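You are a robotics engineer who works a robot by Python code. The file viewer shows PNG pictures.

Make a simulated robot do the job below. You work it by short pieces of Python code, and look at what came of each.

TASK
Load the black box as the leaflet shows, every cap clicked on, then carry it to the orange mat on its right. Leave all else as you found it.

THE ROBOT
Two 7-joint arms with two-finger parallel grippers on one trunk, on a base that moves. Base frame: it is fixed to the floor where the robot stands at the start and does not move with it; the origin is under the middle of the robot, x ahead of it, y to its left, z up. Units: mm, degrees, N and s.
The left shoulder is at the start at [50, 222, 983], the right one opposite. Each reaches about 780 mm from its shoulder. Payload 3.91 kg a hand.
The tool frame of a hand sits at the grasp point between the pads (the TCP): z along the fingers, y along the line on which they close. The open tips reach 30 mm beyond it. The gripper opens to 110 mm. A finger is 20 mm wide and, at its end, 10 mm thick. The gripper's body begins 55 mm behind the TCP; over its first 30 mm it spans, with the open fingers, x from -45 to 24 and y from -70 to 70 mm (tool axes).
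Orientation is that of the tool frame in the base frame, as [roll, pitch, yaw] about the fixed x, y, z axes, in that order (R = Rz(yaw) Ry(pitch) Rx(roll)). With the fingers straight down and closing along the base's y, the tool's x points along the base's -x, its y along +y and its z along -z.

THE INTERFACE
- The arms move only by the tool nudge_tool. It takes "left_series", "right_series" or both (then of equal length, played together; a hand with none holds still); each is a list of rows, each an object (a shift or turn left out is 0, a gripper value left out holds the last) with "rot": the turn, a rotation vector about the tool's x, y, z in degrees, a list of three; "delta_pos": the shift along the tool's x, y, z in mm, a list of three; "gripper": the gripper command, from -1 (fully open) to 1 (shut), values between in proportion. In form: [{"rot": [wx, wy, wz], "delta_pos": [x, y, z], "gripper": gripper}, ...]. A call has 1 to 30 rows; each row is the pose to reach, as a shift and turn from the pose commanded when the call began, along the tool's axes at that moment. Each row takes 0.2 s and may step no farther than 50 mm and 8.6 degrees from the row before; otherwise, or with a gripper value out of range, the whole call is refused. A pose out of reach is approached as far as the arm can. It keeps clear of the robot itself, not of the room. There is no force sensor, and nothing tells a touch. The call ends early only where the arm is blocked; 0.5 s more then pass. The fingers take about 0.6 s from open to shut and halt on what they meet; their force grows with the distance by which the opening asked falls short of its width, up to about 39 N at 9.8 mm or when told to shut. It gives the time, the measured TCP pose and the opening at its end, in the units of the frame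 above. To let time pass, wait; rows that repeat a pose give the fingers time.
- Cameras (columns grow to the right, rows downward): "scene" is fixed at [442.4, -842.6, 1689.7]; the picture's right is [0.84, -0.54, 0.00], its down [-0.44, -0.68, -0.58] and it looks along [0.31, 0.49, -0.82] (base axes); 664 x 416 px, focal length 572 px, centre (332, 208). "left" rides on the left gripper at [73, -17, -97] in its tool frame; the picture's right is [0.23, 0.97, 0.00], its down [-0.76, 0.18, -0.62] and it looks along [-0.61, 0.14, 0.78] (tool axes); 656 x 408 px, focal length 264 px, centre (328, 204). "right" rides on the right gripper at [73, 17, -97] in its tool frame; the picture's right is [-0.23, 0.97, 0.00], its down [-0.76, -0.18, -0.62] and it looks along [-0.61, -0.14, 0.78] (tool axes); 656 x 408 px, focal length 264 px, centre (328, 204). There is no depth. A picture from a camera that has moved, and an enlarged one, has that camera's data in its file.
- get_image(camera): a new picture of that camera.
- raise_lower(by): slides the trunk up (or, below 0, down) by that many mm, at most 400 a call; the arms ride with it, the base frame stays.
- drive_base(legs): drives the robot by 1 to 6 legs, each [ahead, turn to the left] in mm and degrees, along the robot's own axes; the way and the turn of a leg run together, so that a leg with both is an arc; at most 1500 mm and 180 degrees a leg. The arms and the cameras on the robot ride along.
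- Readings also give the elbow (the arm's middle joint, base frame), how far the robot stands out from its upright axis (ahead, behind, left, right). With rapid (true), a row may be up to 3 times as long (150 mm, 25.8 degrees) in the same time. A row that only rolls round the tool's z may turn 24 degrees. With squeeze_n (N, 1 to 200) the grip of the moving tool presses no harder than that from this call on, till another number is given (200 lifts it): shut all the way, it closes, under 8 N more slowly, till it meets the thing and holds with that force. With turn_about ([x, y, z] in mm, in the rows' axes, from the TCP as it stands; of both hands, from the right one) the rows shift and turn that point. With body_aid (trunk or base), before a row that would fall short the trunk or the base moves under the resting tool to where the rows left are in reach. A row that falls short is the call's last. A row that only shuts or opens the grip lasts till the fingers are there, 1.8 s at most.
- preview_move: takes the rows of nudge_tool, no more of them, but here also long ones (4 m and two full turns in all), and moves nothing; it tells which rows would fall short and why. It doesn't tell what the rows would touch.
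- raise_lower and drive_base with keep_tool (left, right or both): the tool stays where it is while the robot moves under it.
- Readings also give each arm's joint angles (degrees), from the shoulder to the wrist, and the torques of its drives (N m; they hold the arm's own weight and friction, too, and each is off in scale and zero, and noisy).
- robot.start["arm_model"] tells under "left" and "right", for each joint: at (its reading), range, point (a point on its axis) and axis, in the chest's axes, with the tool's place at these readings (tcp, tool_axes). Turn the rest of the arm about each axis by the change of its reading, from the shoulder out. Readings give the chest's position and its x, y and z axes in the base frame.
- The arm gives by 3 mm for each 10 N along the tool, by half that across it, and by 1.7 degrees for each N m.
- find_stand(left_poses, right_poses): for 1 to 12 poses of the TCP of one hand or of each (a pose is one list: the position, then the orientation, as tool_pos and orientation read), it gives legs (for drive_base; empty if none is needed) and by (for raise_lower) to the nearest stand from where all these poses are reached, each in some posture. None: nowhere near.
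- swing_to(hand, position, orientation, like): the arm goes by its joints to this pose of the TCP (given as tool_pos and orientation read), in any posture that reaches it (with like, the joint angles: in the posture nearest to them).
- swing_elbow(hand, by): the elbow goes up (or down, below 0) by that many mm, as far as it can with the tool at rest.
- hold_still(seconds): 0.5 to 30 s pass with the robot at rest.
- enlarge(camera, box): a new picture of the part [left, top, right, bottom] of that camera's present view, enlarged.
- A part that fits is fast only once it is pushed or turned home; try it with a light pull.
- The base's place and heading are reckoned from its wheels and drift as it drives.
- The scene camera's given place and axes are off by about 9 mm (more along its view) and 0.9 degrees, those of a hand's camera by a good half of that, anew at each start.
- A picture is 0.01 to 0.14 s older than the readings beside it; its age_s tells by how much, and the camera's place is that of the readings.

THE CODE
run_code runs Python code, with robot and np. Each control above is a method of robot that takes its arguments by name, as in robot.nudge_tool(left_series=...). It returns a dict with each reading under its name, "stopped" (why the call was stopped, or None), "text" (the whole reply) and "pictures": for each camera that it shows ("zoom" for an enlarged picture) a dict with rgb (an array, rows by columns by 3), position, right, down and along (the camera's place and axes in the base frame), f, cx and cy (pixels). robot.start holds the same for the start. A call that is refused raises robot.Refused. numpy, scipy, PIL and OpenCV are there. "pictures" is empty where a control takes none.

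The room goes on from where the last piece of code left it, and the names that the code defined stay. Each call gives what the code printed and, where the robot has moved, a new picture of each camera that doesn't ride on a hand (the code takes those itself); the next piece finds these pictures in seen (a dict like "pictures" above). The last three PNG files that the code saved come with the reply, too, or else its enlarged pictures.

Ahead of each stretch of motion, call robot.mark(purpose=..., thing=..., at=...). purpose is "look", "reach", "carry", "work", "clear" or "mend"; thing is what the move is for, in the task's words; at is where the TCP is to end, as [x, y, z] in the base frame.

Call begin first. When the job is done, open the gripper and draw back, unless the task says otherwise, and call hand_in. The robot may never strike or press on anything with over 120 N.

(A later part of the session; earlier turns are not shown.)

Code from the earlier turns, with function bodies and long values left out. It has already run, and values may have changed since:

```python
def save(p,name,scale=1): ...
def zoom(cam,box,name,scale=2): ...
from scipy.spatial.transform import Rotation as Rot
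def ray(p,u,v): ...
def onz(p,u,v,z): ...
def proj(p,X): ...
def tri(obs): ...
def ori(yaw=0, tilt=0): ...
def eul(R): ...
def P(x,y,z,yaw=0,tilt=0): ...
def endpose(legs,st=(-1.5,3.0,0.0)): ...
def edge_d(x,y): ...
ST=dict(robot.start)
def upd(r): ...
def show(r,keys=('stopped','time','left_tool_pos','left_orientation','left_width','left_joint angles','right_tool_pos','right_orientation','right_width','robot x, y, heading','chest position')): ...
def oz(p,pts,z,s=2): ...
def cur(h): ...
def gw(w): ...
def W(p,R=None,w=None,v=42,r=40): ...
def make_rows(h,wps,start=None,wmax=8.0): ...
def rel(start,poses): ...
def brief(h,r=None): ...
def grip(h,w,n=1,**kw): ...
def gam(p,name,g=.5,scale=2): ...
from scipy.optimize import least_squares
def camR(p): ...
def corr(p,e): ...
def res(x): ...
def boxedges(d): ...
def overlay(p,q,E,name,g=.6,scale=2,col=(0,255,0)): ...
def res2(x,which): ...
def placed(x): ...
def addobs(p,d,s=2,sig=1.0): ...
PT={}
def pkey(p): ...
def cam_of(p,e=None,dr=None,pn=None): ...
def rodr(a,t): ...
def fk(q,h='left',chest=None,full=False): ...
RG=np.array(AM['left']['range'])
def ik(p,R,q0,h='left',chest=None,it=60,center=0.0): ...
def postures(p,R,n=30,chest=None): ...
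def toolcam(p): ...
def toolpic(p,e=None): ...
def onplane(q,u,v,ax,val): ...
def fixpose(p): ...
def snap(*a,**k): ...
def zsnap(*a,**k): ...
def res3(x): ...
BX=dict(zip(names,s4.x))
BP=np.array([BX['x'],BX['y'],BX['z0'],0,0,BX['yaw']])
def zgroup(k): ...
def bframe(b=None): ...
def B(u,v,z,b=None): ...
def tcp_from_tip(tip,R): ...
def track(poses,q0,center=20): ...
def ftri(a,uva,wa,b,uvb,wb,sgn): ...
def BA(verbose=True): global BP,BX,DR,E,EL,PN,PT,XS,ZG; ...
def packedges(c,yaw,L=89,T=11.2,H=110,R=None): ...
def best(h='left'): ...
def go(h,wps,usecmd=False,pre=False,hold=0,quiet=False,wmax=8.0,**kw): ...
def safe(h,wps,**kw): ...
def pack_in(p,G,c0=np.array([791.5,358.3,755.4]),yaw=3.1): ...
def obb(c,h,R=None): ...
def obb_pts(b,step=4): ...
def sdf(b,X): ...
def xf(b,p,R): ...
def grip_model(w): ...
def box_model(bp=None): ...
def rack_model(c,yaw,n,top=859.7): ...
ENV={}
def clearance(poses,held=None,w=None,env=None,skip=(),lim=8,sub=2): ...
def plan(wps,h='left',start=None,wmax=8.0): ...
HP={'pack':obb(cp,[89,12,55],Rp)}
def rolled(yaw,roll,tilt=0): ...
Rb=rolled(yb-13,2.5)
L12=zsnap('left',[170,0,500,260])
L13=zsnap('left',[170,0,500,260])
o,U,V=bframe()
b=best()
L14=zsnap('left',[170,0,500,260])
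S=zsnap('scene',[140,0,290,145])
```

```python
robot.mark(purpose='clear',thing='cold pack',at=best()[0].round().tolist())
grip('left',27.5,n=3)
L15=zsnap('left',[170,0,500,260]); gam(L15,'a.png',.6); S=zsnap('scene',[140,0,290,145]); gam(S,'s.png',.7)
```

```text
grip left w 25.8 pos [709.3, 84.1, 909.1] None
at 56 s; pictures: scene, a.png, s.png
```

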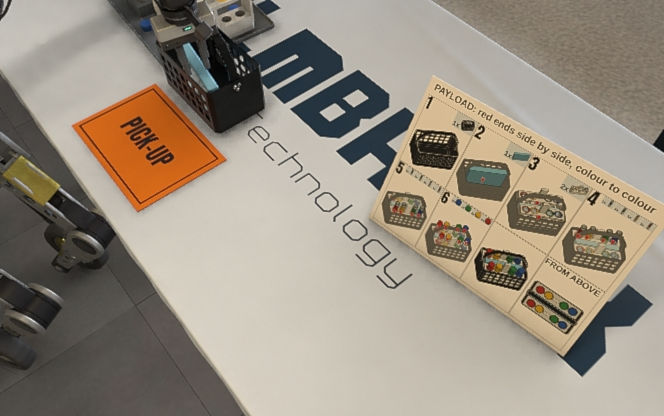

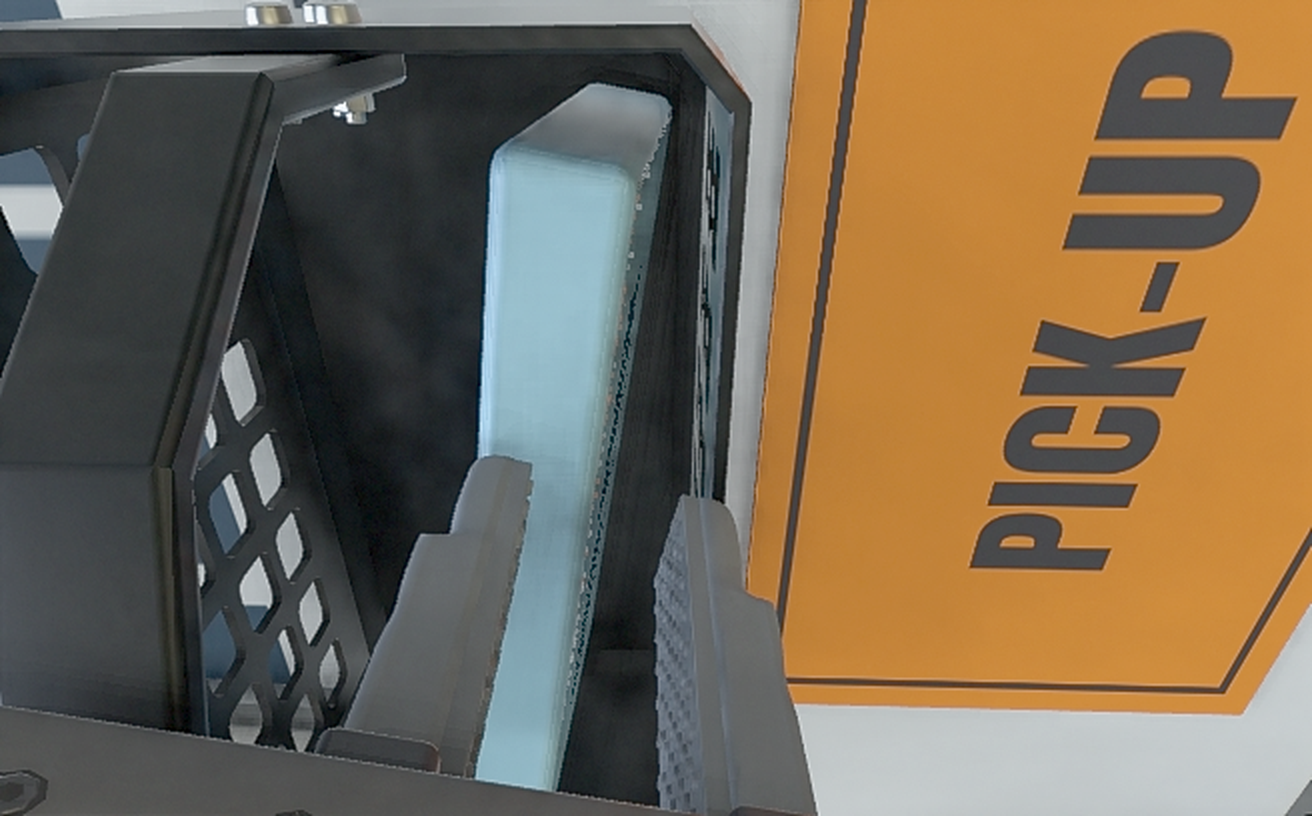

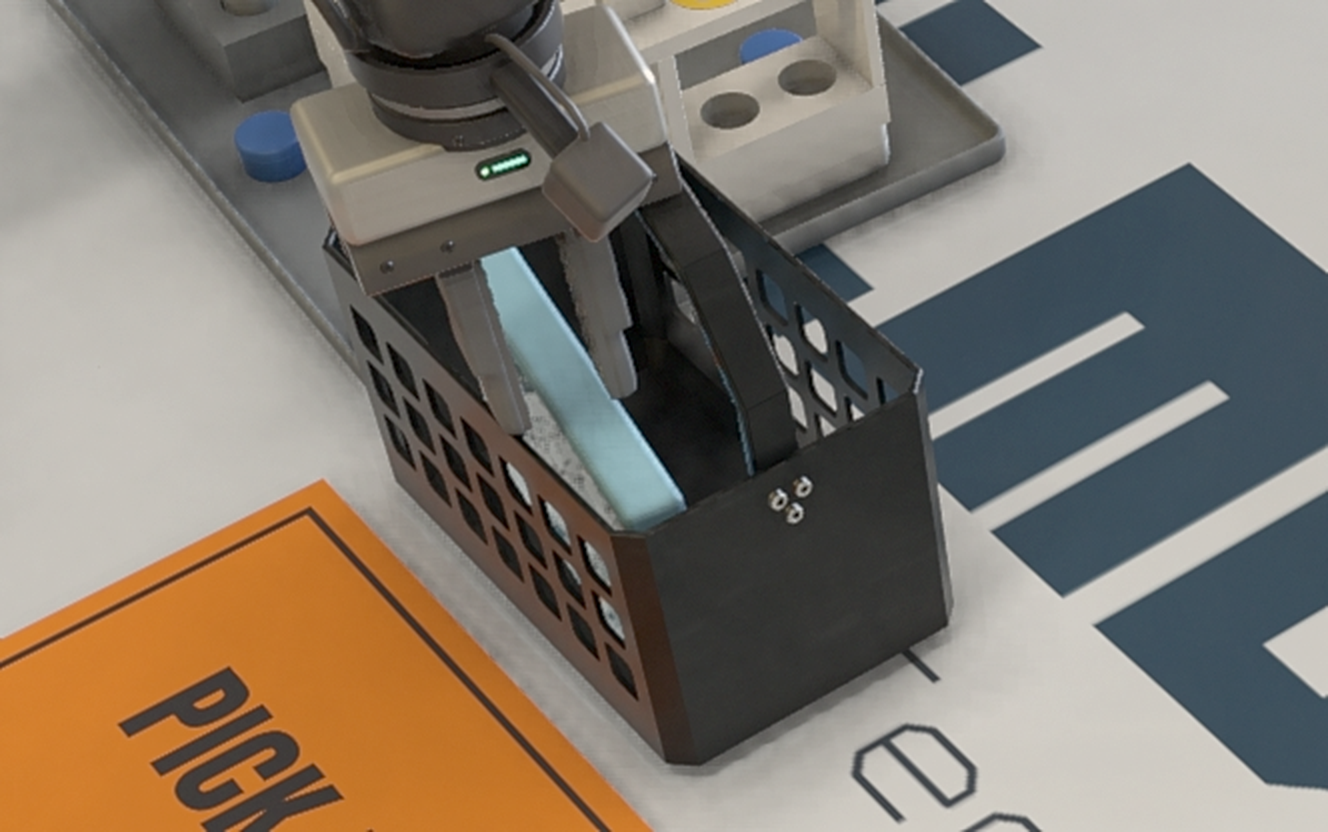

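```python
def fitbox(views,x0=None,show=True):
    x0=BP if x0 is None else x0
    def f(x):
        out=[]
        for p,obs in views:
            q=cam_of(p)
            for uv,ex in obs: out+=list(proj(q,Rot.from_euler('z',x[2],degrees=True).apply(eval(ex,{},BX))+[x[0],x[1],BX['z0']])*2-uv)
        return np.array(out)
    s_=least_squares(f,[x0[0],x0[1],x0[5]],loss='soft_l1',f_scale=3)
    print('box',s_.x.round(1),'res',s_.fun.round(0))
    return np.array([s_.x[0],s_.x[1],BX['z0'],0,0,s_.x[2]])
def uvz(X,b=None):
    o,U,V=bframe(b); X=np.array(X); return np.array([(X-o)@U,(X-o)@V,X[2]]).round(1)
BP=fitbox([(L15,[((692,24),'L,-(W-c),H'),((751,102),'L-c,-W,H'),((110,72),'a3,hw,H3'),((260,71),'a3,-hw,H3'),((156,467),'a2,-hw,H2')])])
q=cam_of(L15)
for z in (862,864): print([uvz(onz(q,u/2,v/2,z)).tolist() for u,v in ((492,150),(634,172),(478,440),(556,788),(598,480))])
print([uvz(onz(q,u/2,v/2,755)).tolist() for u,v in ((592,84),(672,100))])
overlay(L15,q,placed(BP),'a.png')
```

```text
box [750.  121.2 -84. ] res [-2. -1.  0.  0.  3. -0.  1.  1. -2.  0.]
[[92.0, -26.1, 862.0], [89.0, -48.9, 862.0], [42.0, -17.8, 862.0], [-60.4, -27.1, 862.0], [33.7, -41.4, 862.0]]
[[92.3, -26.5, 864.0], [89.3, -49.0, 864.0], [42.9, -18.3, 864.0], [-58.1, -27.5, 864.0], [34.7, -41.6, 864.0]]
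[[92.1, -33.4, 755.0], [88.7, -54.3, 755.0]]
at 56 s; pictures: a.png
```

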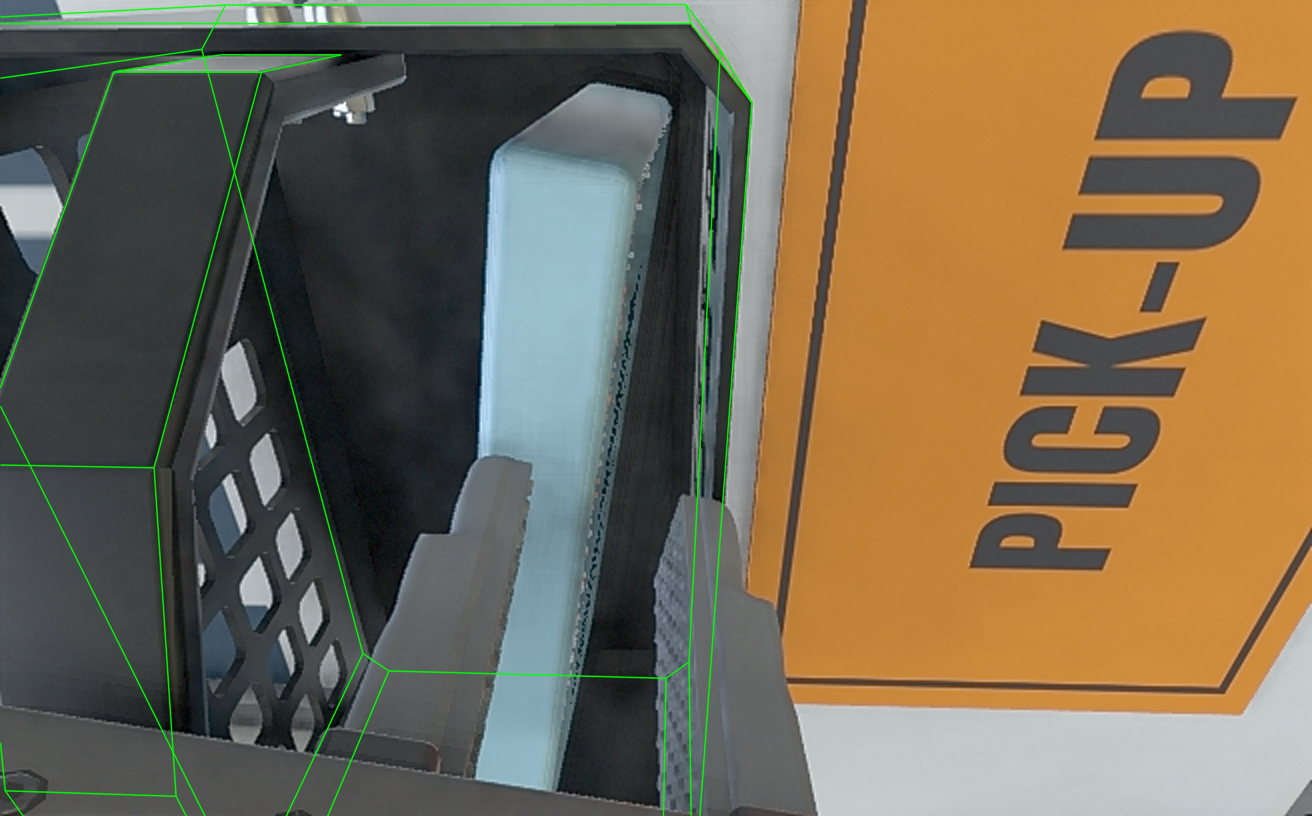

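```python
L16=zsnap('left',[170,0,500,260]); gam(L16,'a.png',.45)
q=cam_of(L16)
Rs=ori(BP[5]+180,-42)
def tipw(u,v,z,R,**k): return W(tcp_from_tip(B(u,v,z),R),R,**k)
b=best(); print(uvz(b[0]+b[1].apply([0,0,30])))
dz=Rs.apply([0,0,1]); tg=B(-58,-9,846)
wp=[W(b[0]+[0,0,105]-bframe()[2]*3,w=30,v=35,r=45),W(tcp_from_tip(B(-75,-20,995),ori(92,-22)),ori(92,-22),w=56,r=50),W(tcp_from_tip(tg-dz*112,Rs),Rs,w=56,v=35)]
ps=plan(wp); clearance(ps,None,lim=12)
wp2=[W(tcp_from_tip(tg,Rs),Rs,v=20)]
ps2=plan(wp2,start=ps[-1][:2]); clearance(ps2,None,w=56,lim=12)
go('left',wp+wp2,pre=True)
```

```text
[ 33.  -42.7 878.7]
10 rows; near: [((4.4, 1), ('fin-', 'handle3')), ((8.3, 2), ('tip-', 'handle3')), ((8.7, 1), ('fin-', 'handle4')), ((8.9, 0), ('car-', 'handle3'))]
7 rows; near: [((4.7, 6), ('rail', 'handle1')), ((6.4, 6), ('fin+', 'end-1')), ((6.4, 6), ('fin-', 'end-1')), ((6.5, 3), ('tip+', 'end-1')), ((6.5, 3), ('tip-', 'end-1')), ((7.3, 6), ('fin+', 'ch-1-1')), ((9.5, 3), ('tip-', 'handle1')), ((9.5, 4), ('tip-', 'bolt-1')), ((9.5, 4), ('tip-', 'handle0')), ((9.5, 5), ('fin-', 'bolt-1')), ((9.5, 6), ('car-', 'handle0')), ((9.5, 6), ('car-', 'handle1')), ((9.5, 6), ('fin-', 'handle0')), ((9.5, 6), ('fin-', 'handle1'))]
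15 rows; every row is in reach
at 56 s; pictures: scene, a.png
```

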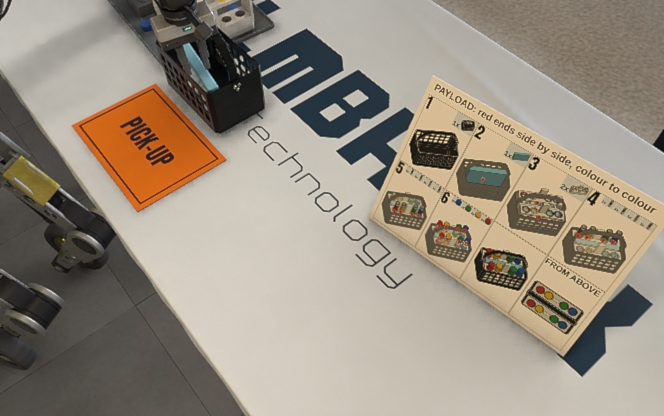

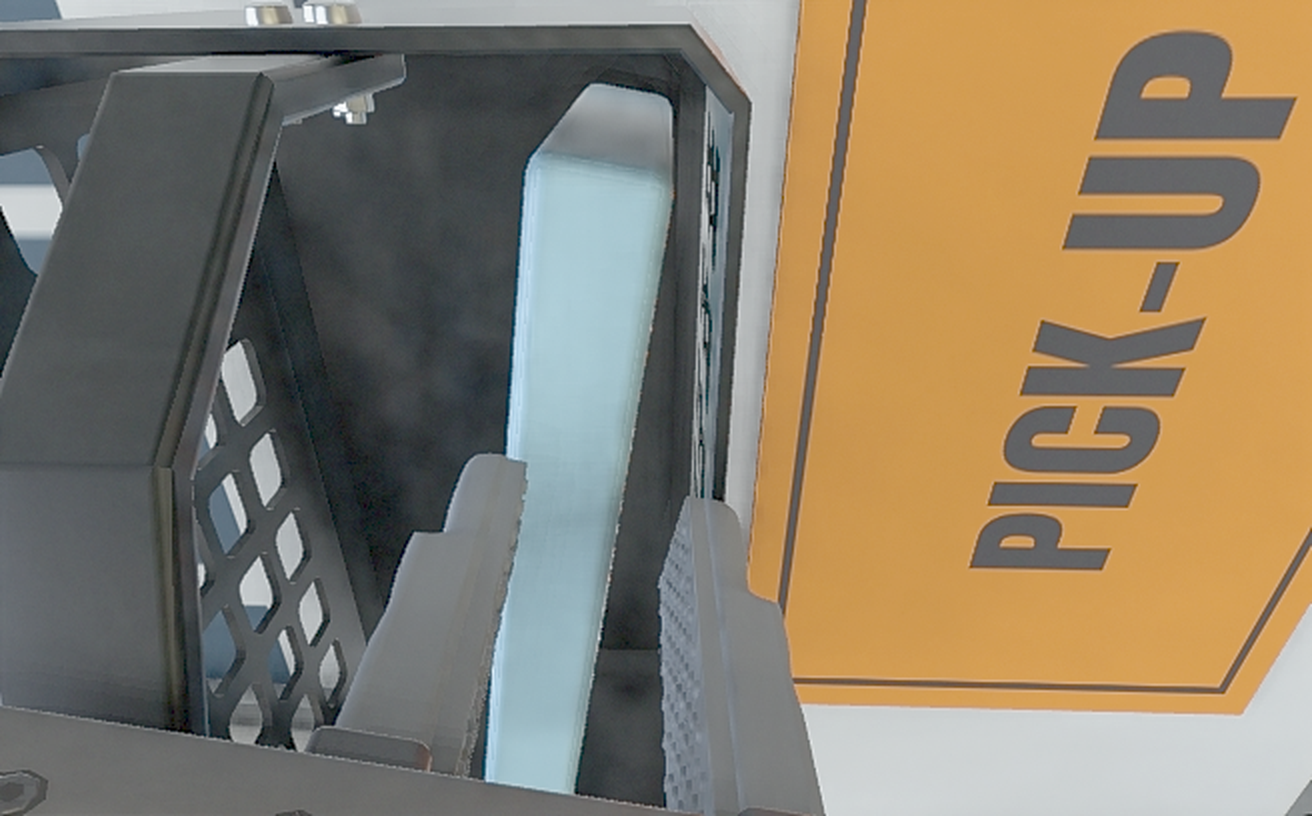

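```python
print([uvz(onz(q,u/2,v/2,863)).tolist() for u,v in ((528,158),(674,182),(507,450),(487,770),(574,790),(620,470))])
tg=B(-58,-12.5,846)
robot.mark(purpose='reach',thing='cold pack',at=tcp_from_tip(tg,Rs).round().tolist())
b=best()
wp=[W(b[0]+[0,0,105]-bframe()[2]*3,w=32,v=35,r=45),W(tcp_from_tip(B(-75,-20,995),ori(92,-22)),ori(92,-22),w=54,r=50),W(tcp_from_tip(tg-dz*100,Rs),Rs,w=54,v=35)]
clearance(plan(wp),None,lim=8)
safe('left',wp,squeeze_n=200)
L17=zsnap('left',[150,0,500,260]); overlay(L17,cam_of(L17),placed(BP),'a.png'); S=zsnap('scene',[140,0,290,145]); gam(S,'s.png',.7)
```

```text
[[91.1, -32.0, 863.0], [87.8, -55.4, 863.0], [40.5, -23.7, 863.0], [-52.9, -9.1, 863.0], [-59.8, -32.3, 863.0], [36.5, -46.1, 863.0]]
10 rows; near: [((3.9, 1), ('fin-', 'handle3')), ((7.8, 2), ('tip-', 'handle3'))]
t 58.0 at [721.9 265.1 941.8] err [-0.4  1.  -0.8] [ 0.2 -0.2  0.1] chain [-0.6  3.6  0.1] w 54.2 q [-15  55  64 119 -86 105 -21] chest [177.2, 260.3, 1011.5]
at 58 s; pictures: scene, a.png, s.png
```

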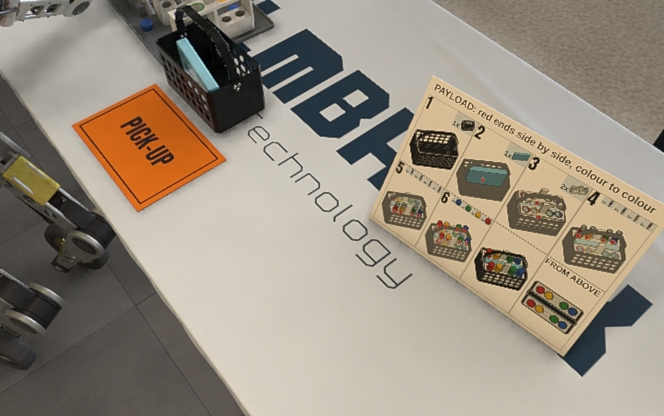

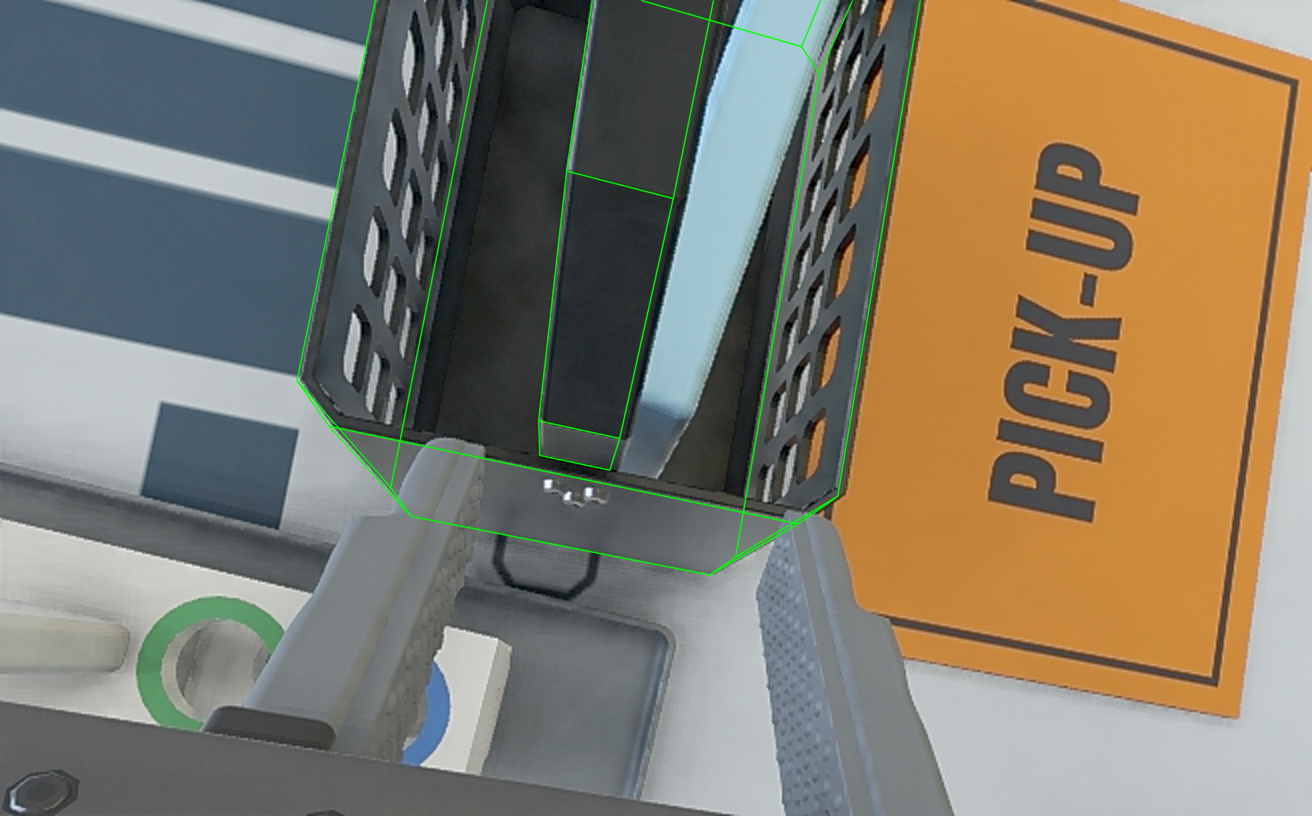

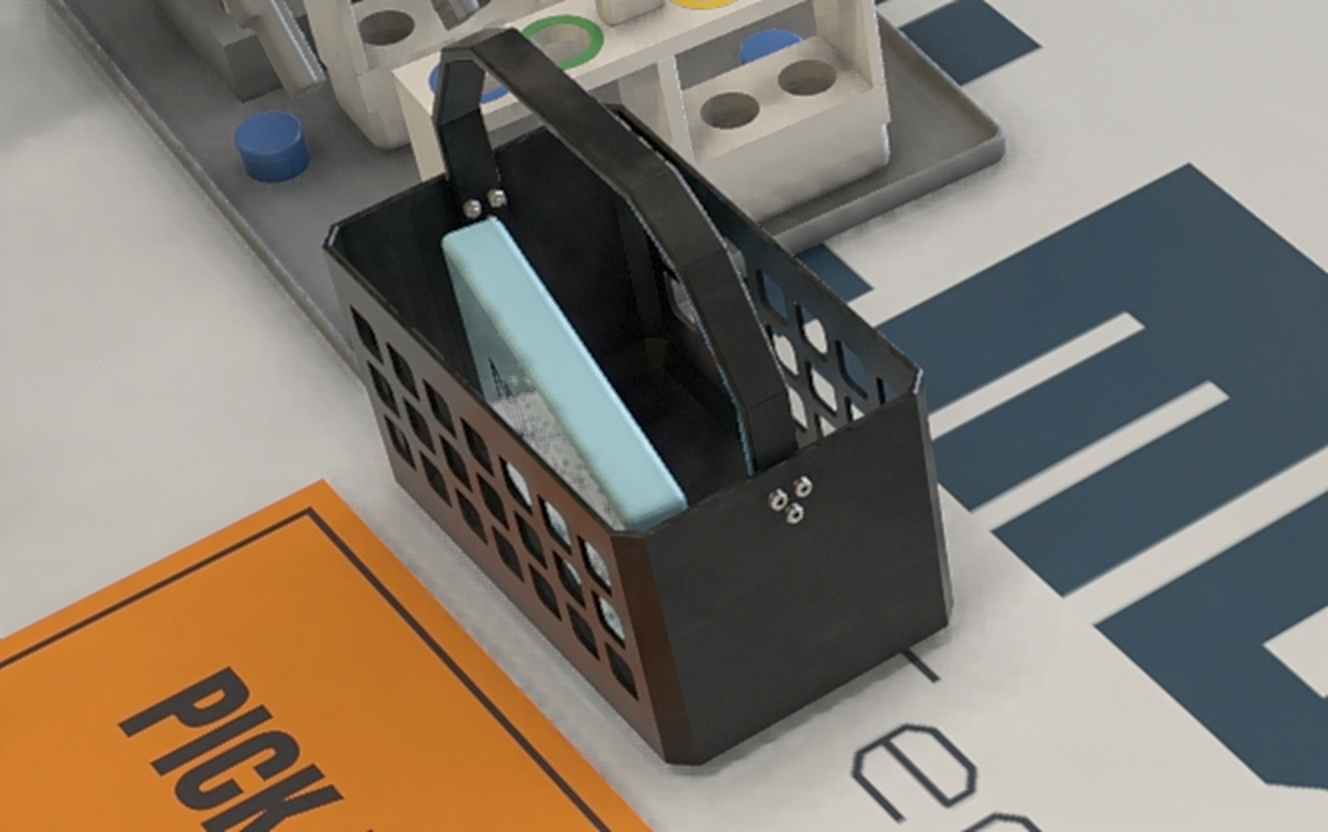

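```python
print(ST['left_elbow'],ST['left_joint angles'])
BP=fitbox([(L17,[((298,380),'-(L-c),W,H'),((336,428),'-L,W-c,H'),((845,495),'-(L-c),-W,H'),((800,523),'-L,-(W-c),H'),((568,171),'-a2,hw,H2'),((675,198),'-a2,-hw,H2'),((541,421),'-a3,hw,H3'),((622,439),'-a3,-hw,H3')])])
q=cam_of(L17); print([uvz(onz(q,u/2,v/2,863)).tolist() for u,v in ((693,418),(760,200),(812,70),(708,97))])
# elbow circle for the present pose and for the grip pose
def elbow_circle(p,R,q0,n=9):
    out=[]
    for sg in (1,-1):
        q=np.array(q0,float); q,e=ik(p,R,q)
        for k in range(60):
            pos,Rm,pts,axs=fk(q,full=True); J=np.vstack([np.cross(axs,pos-pts).T,200*axs.T]); nv=np.linalg.svd(J)[2][-1]
            if k==0: nv=nv*sg
            elif nv@prev<0: nv=-nv
            prev=nv; q2,e=ik(p,R,np.clip(q+nv*6,RG[:,0],RG[:,1]))
            if e>.5 or np.abs(q2-q).max()<.5: break
            q=q2
            if k%4==3: out.append((fk(q,full=True)[2][3].round().tolist(),q.round().astype(int).tolist()))
    return out
for e_ in elbow_circle(*best(),ST['left_joint angles']): print(e_)
```

```text
[576.3, 517.5, 857.4] [-15.1, 54.6, 64.3, 119.1, -86.3, 104.7, -20.9]
box [749.9 121.1 -83.7] res [ 1.  2. -5. -1. -5. -0.  0. -0.  1.  0.  1.  0.  0. -0.  0. -1.]
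[[-84.6, -27.3, 863.0], [-23.0, -35.1, 863.0], [15.9, -43.1, 863.0], [0.9, -16.7, 863.0]]
([565.0, 554.0, 893.0], [-33, 59, 73, 119, -80, 94, -22])
([553.0, 580.0, 930.0], [-52, 61, 83, 119, -75, 84, -24])
([590.0, 476.0, 834.0], [-1, 50, 59, 119, -92, 115, -20])
at 58 s; pictures: none, as the robot has not moved
```

```python
r=upd(robot.swing_elbow(hand='left',by=75)); print(ST['left_elbow'],ST['left_joint angles'],ST['left_tool_pos'],r['stopped'])
Rs=ori(BP[5]+180,-42); dz=Rs.apply([0,0,1]); tg=B(-58,-13,847)
wp2=[W(tcp_from_tip(tg,Rs),Rs,v=20)]
clearance(plan(wp2),None,w=54,lim=8)
for e_ in elbow_circle(tcp_from_tip(tg,Rs),Rs,ST['left_joint angles']): print(e_)
print(fk(ik(tcp_from_tip(tg,Rs),Rs,ST['left_joint angles'])[0],full=True)[2][3])
```

```text
[550.9, 577.7, 928.3] [-50.8, 60.8, 82.6, 119.0, -75.1, 84.8, -24.0] [721.0, 265.0, 942.0] None
6 rows; near: [((4.5, 5), ('car-', 'handle0')), ((4.5, 5), ('car-', 'handle1')), ((4.5, 5), ('fin-', 'handle0')), ((4.5, 5), ('fin-', 'handle1')), ((4.8, 3), ('tip-', 'handle0')), ((4.8, 5), ('fin-', 'bolt-1')), ((4.9, 3), ('tip-', 'bolt-1')), ((5.0, 2), ('tip-', 'handle1')), ((5.2, 5), ('rail', 'handle1')), ((5.9, 4), ('fin+', 'ch-1-1')), ((6.0, 2), ('tip+', 'end-1')), ((6.2, 2), ('tip-', 'end-1')), ((6.7, 4), ('fin+', 'end-1')), ((6.7, 4), ('fin-', 'end-1'))]
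([575.0, 552.0, 901.0], [-35, 62, 53, 120, -89, 74, -20])
([573.0, 520.0, 854.0], [-19, 54, 46, 120, -95, 85, -21])
([569.0, 470.0, 809.0], [-4, 45, 43, 120, -103, 99, -23])
([565.0, 407.0, 778.0], [9, 34, 44, 120, -112, 113, -27])
[575.85058543 567.89221396 943.34363814]
at 59 s; pictures: scene
```

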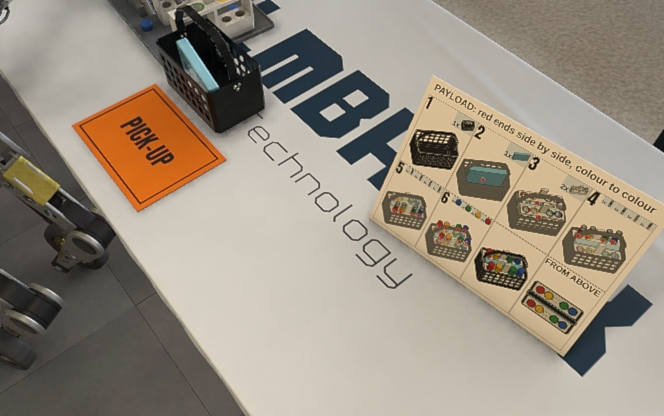

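```python
safe('left',wp2); print(ST['left_elbow'])
L18=zsnap('left',[150,0,500,260]); overlay(L18,cam_of(L18),placed(BP),'a.png'); S=zsnap('scene',[140,0,290,145]); gam(S,'s.png',.7)
b=best(); print(uvz(b[0]+b[1].apply([0,0,30])))
```

```text
t 61.0 at [729.7 196.2 871.3] err [ 1.3 -1.1  2.1] [ 0.2 -0.2 -0.2] chain [0.5 2.3 2.2] w 54.2 q [-45  65  59 120 -86  69 -20] chest [177.2, 260.3, 1011.0]
[575.6, 561.4, 927.5]
[-56.8 -11.8 849. ]
at 61 s; pictures: scene, a.png, s.png
```

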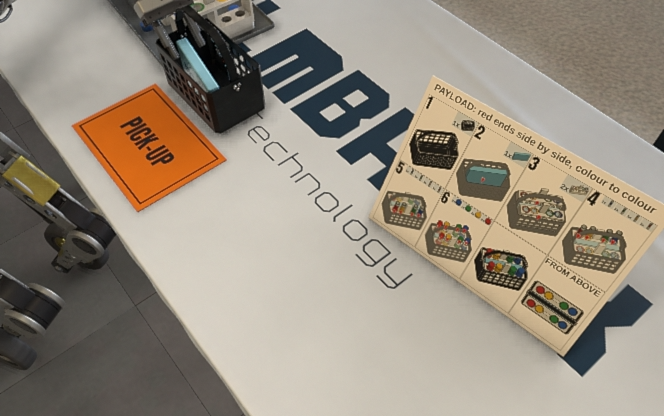

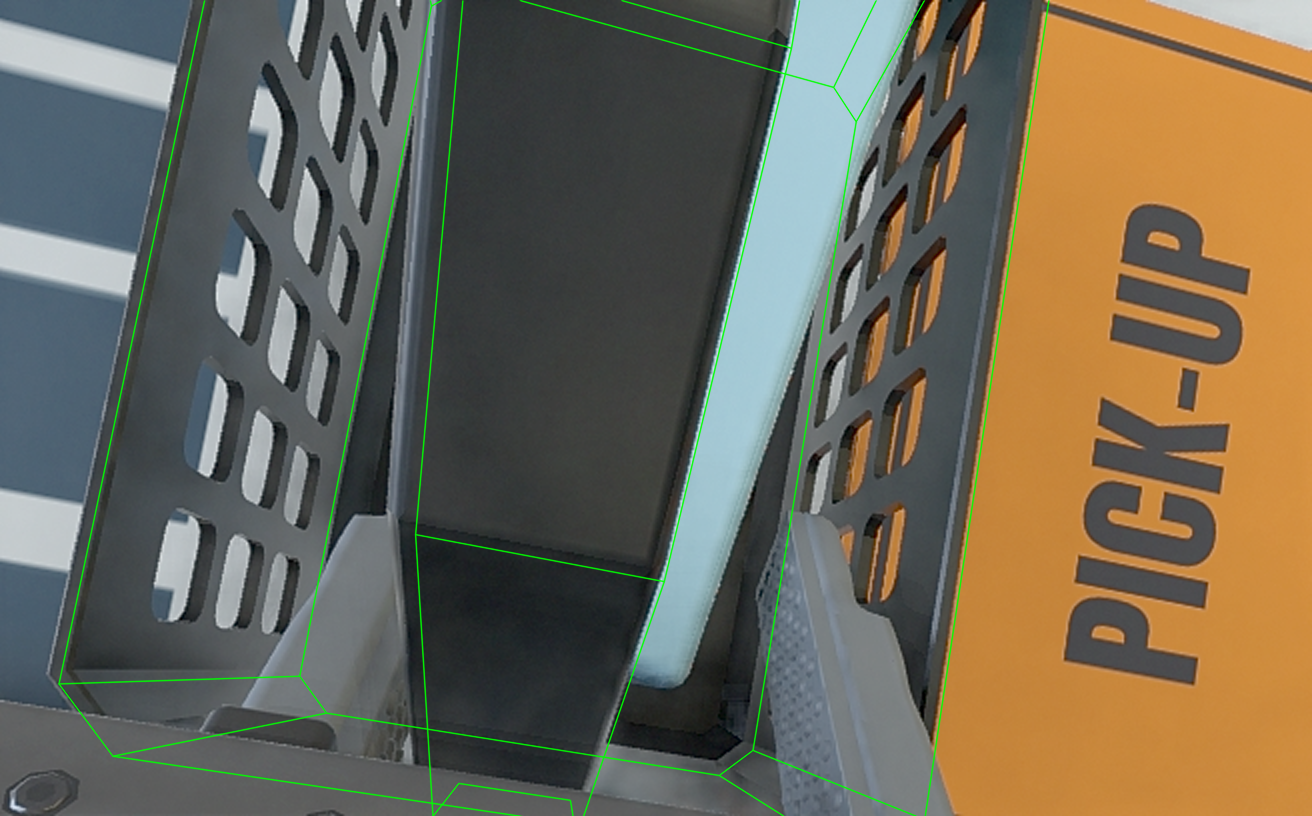

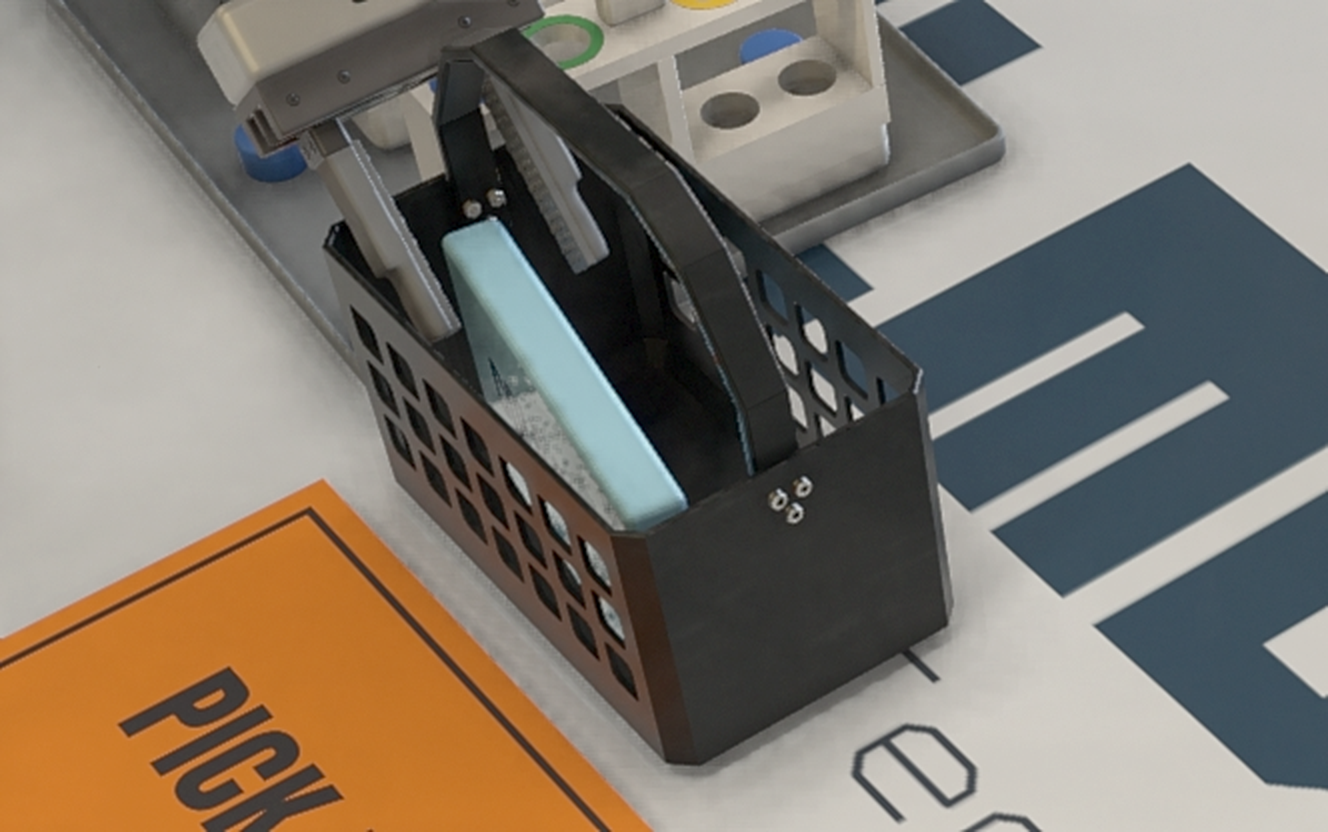

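```python
o,U,V=bframe(); b=best()
robot.mark(purpose='work',thing='cold pack',at=(b[0]+V*12.6).round().tolist())
go('left',[W(b[0]+V*12.6+[0,0,-1],Rs,w=29,v=2.8)])
grip('left',0,n=2)
L19=zsnap('left',[150,0,500,260]); overlay(L19,cam_of(L19),placed(BP),'a.png'); S=zsnap('scene',[140,0,290,145]); gam(S,'s.png',.7)
b=best(); print(uvz(b[0]+b[1].apply([0,0,30])),ST['left_joint torques'])
```

```text
t 62.8 at [741.2 198.8 870.6] err [-1.   1.2  0.3] [-0.1  0.2  0.1] chain [-0.5  3.4  2.5] w 29.6 q [-44  66  58 117 -85  68 -22] chest [177.3, 260.3, 1011.0]
grip left w 23.7 pos [741.8, 199.3, 871.7] None
[-58.1   0.1 849.3] [2.06, 7.06, 4.67, 1.55, 0.13, -0.36, 0.04]
at 64 s; pictures: scene, a.png, s.png
```

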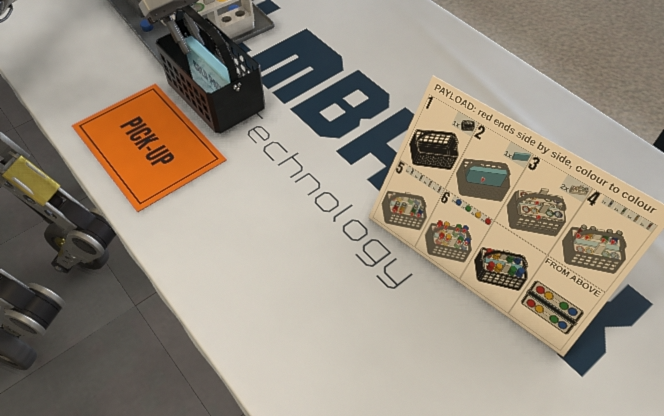

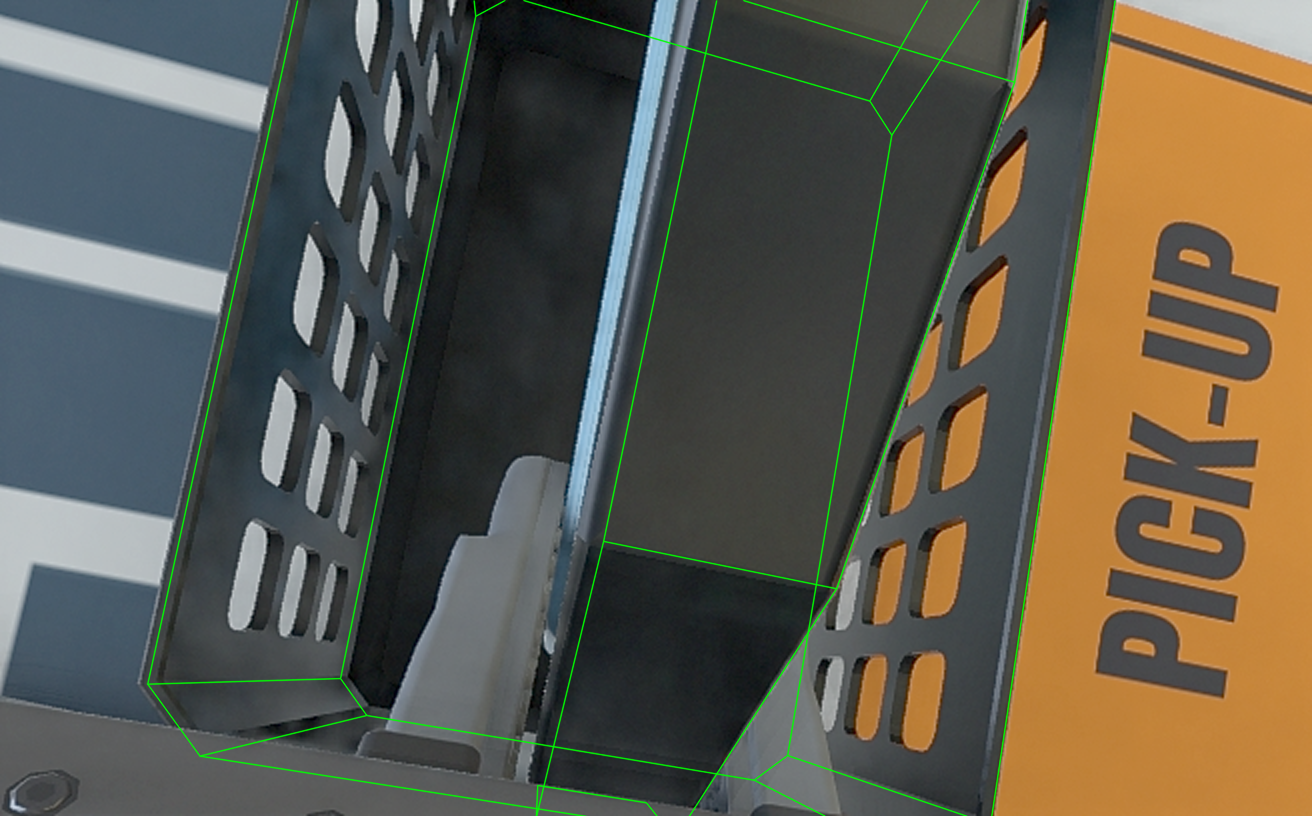

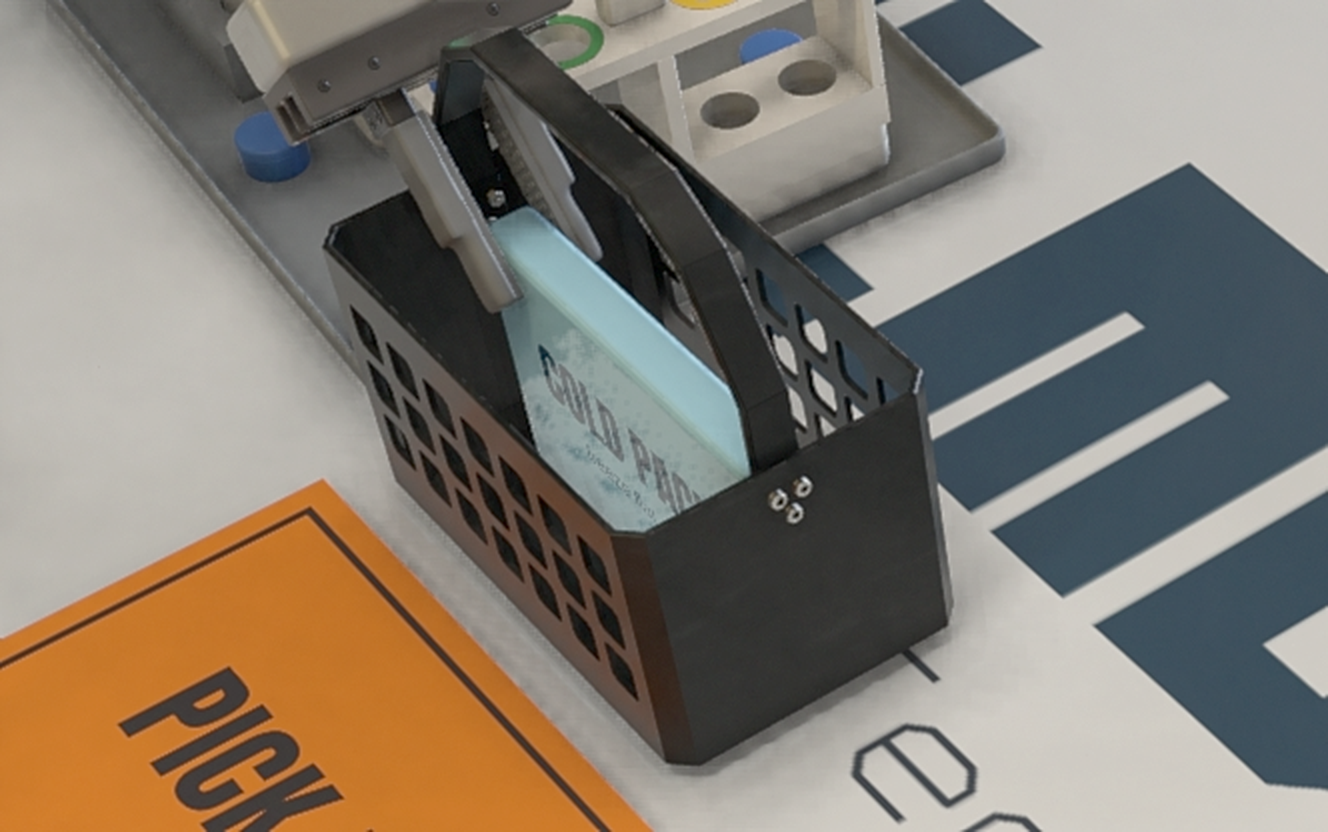

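```python
BP=fitbox([(L19,[((139,683),'-(L-c),W,H'),((601,545),'-a2,hw,H2'),((830,590),'-a2,-hw,H2'),((1008,88),'-a,-hw,Ht')])]); BP[5]=-83.7
q=cam_of(L19); print([uvz(onz(q,u/2,v/2,862.5)).tolist() for u,v in ((655,2),(614,230),(570,470))])
print('rim',[uvz(onz(q,u/2,v/2,874.5)).tolist() for u,v in ((287,2),(212,350),(142,670),(1116,2),(1057,400),(997,810))])
Lz=zsnap('left',[270,0,400,110]); gam(Lz,'a.png',.5)
Sz=zsnap('scene',[165,10,265,110]); gam(Sz,'s.png',.6)
```

```text
box [749.9 121.5 -83.9] res [ 5.  0. -4. -1.  0.  2.  1. -1.]
[[32.4, 13.3, 862.5], [-10.0, 12.9, 862.5], [-53.1, 12.6, 862.5]]
rim [[5.3, 67.3, 874.5], [-49.7, 67.1, 874.5], [-97.7, 67.0, 874.5], [46.9, -66.3, 874.5], [-26.3, -66.6, 874.5], [-97.0, -67.0, 874.5]]
at 64 s; pictures: a.png, s.png
```

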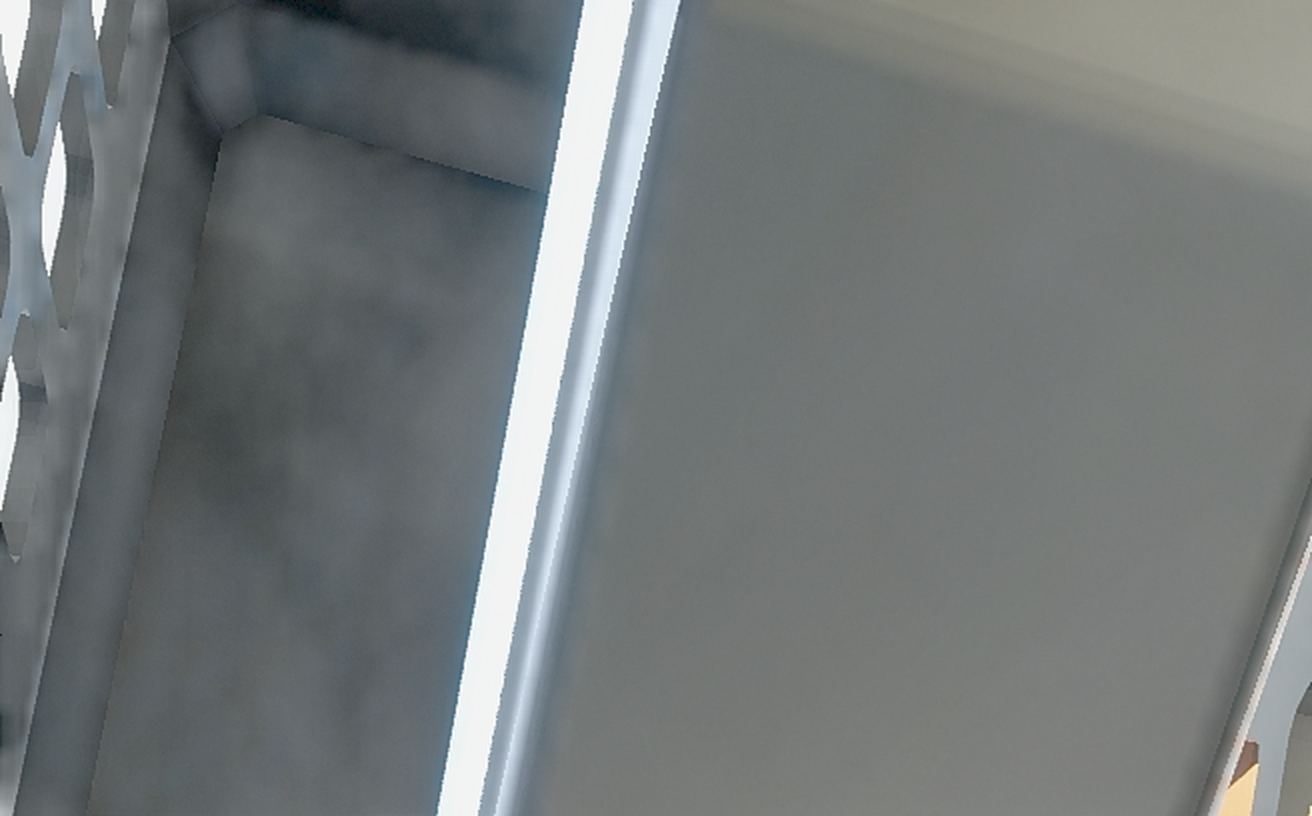

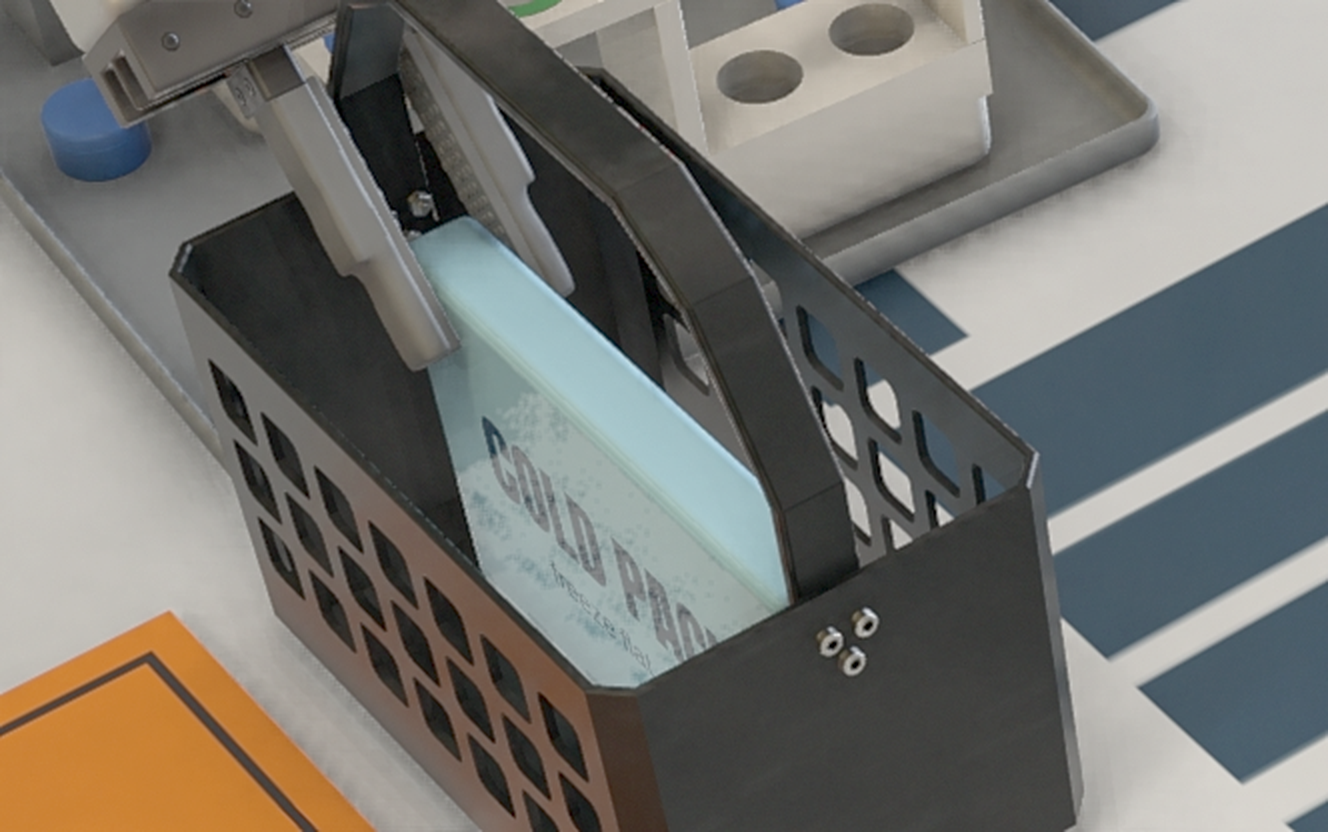

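```python
q=cam_of(Lz); print('floor',[uvz(onz(q,u/2,v/2,753)).tolist() for u,v in ((222,132),(268,114),(540,190),(90,800))],'ledge',[uvz(onz(q,u/2,v/2,z)).tolist() for z in (760,763) for u,v in ((174,45),(15,800))])
def boxenv():
    e=dict(ENV,**box_model()); e['packin']=xf(obb([2,0,808.5],[89,12,55]),bframe()[0],Rot.from_euler('z',BP[5],degrees=True)); return e
c1=(PT['r1b']+PT['r1g']+PT['r1y']+PT['r1r'])/4; d=PT['r1r']-PT['r1b']; y1=np.degrees(np.arctan2(d[1],d[0])); print(c1,y1)
b=best(); dz=b[1].apply([0,0,1])
wp=[W(b[0]-dz*2,w=36,v=10,r=0),W(b[0]-dz*105,w=44,v=35,r=40),W([790,300,1020],ori(50,-12),r=50),W([c1[0],c1[1],1000],ori(y1),w=40)]
ps=plan(wp); clearance(ps,None,env=boxenv(),lim=10)
for (qq,e),p_ in zip(track([(p,R) for p,R,g in ps],ST['left_joint angles'],center=0),ps): print(qq.round(),round(e,1),fk(qq,full=True)[2][3].round())
go('left',wp,pre=True)
```

```text
floor [[95.2, 56.9, 753.0], [99.2, 51.7, 753.0], [99.3, 15.7, 753.0], [5.2, 56.6, 753.0]] ledge [[99.4, 63.4, 760.0], [0.4, 64.0, 760.0], [97.1, 62.8, 763.0], [-0.6, 63.3, 763.0]]
[841.0474545  300.69494832 859.70004431] 2.651290391727891
18 rows; near: [((-0.6, 0), ('tip+', 'packin')), ((-0.5, 0), ('tip-', 'packin')), ((0.0, 0), ('fin+', 'packin')), ((-0.0, 0), ('fin-', 'packin')), ((1.9, 0), ('fin-', 'handle0')), ((2.0, 0), ('car+', 'handle1')), ((2.0, 0), ('car-', 'handle1')), ((2.0, 0), ('fin+', 'handle0')), ((2.0, 0), ('fin+', 'handle1')), ((2.0, 0), ('fin-', 'handle1')), ((2.2, 0), ('car-', 'handle0')), ((2.3, 0), ('car+', 'handle0')), ((3.8, 0), ('fin-', 'bolt-1')), ((3.9, 0), ('fin+', 'bolt-1'))]
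[-44.  66.  59. 117. -85.  69. -22.] 0.0 [579. 559. 927.]
[-44.  64.  63. 118. -83.  74. -23.] 0.0 [573. 562. 922.]
[-43.  62.  70. 118. -81.  81. -23.] 0.0 [567. 565. 917.]
[-42.  62.  76. 116. -78.  88. -24.] 0.0 [567. 565. 917.]
[-42.  66.  79. 111. -76.  93. -28.] 0.0 [580. 559. 930.]
[-42.  70.  79. 107. -74.  99. -35.] 0.0 [594. 552. 947.]
[-42.  75.  80. 102. -73. 104. -41.] 0.0 [607. 543. 965.]
[-43.  79.  80.  97. -73. 109. -48.] 0.0 [619. 532. 982.]
[-43.  84.  80.  92. -74. 114. -55.] 0.0 [630. 520. 999.]
[-66.  87. 101.  89. -75. 115. -63.] 5.9 [ 634.  515. 1016.]
[-66.  88. 100.  88. -78. 115. -70.] 21.6 [ 637.  510. 1018.]
[-66.  89. 100.  87. -80. 115. -78.] 29.7 [ 639.  506. 1020.]
[-66.  90. 100.  86. -83. 115. -88.] 33.1 [ 642.  502. 1021.]
[  -1.  102.   23.   78.  -75.  114. -100.] 0.0 [ 638.  494. 1080.]
[  -3.  103.   23.   77.  -76.  113. -109.] 0.0 [ 638.  491. 1086.]
[  -5.  104.   23.   76.  -77.  111. -118.] 0.0 [ 638.  487. 1090.]
[  -7.  105.   23.   75.  -78.  110. -127.] 0.0 [ 639.  485. 1093.]
[  -7.  105.   23.   75.  -79.  109. -131.] 0.0 [ 639.  484. 1094.]
18 rows; left hand would fall short: row 11, 12, 13, 14, 15, 16, 17, 18 (row 11: joint 1, 6 at its end (1 is at the shoulder); short by 11.0 mm and 9.0 degrees; another posture of the arm reaches the last pose; with body_aid the robot looks for a place from which the rows are in reach)
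at 64 s; pictures: scene
```

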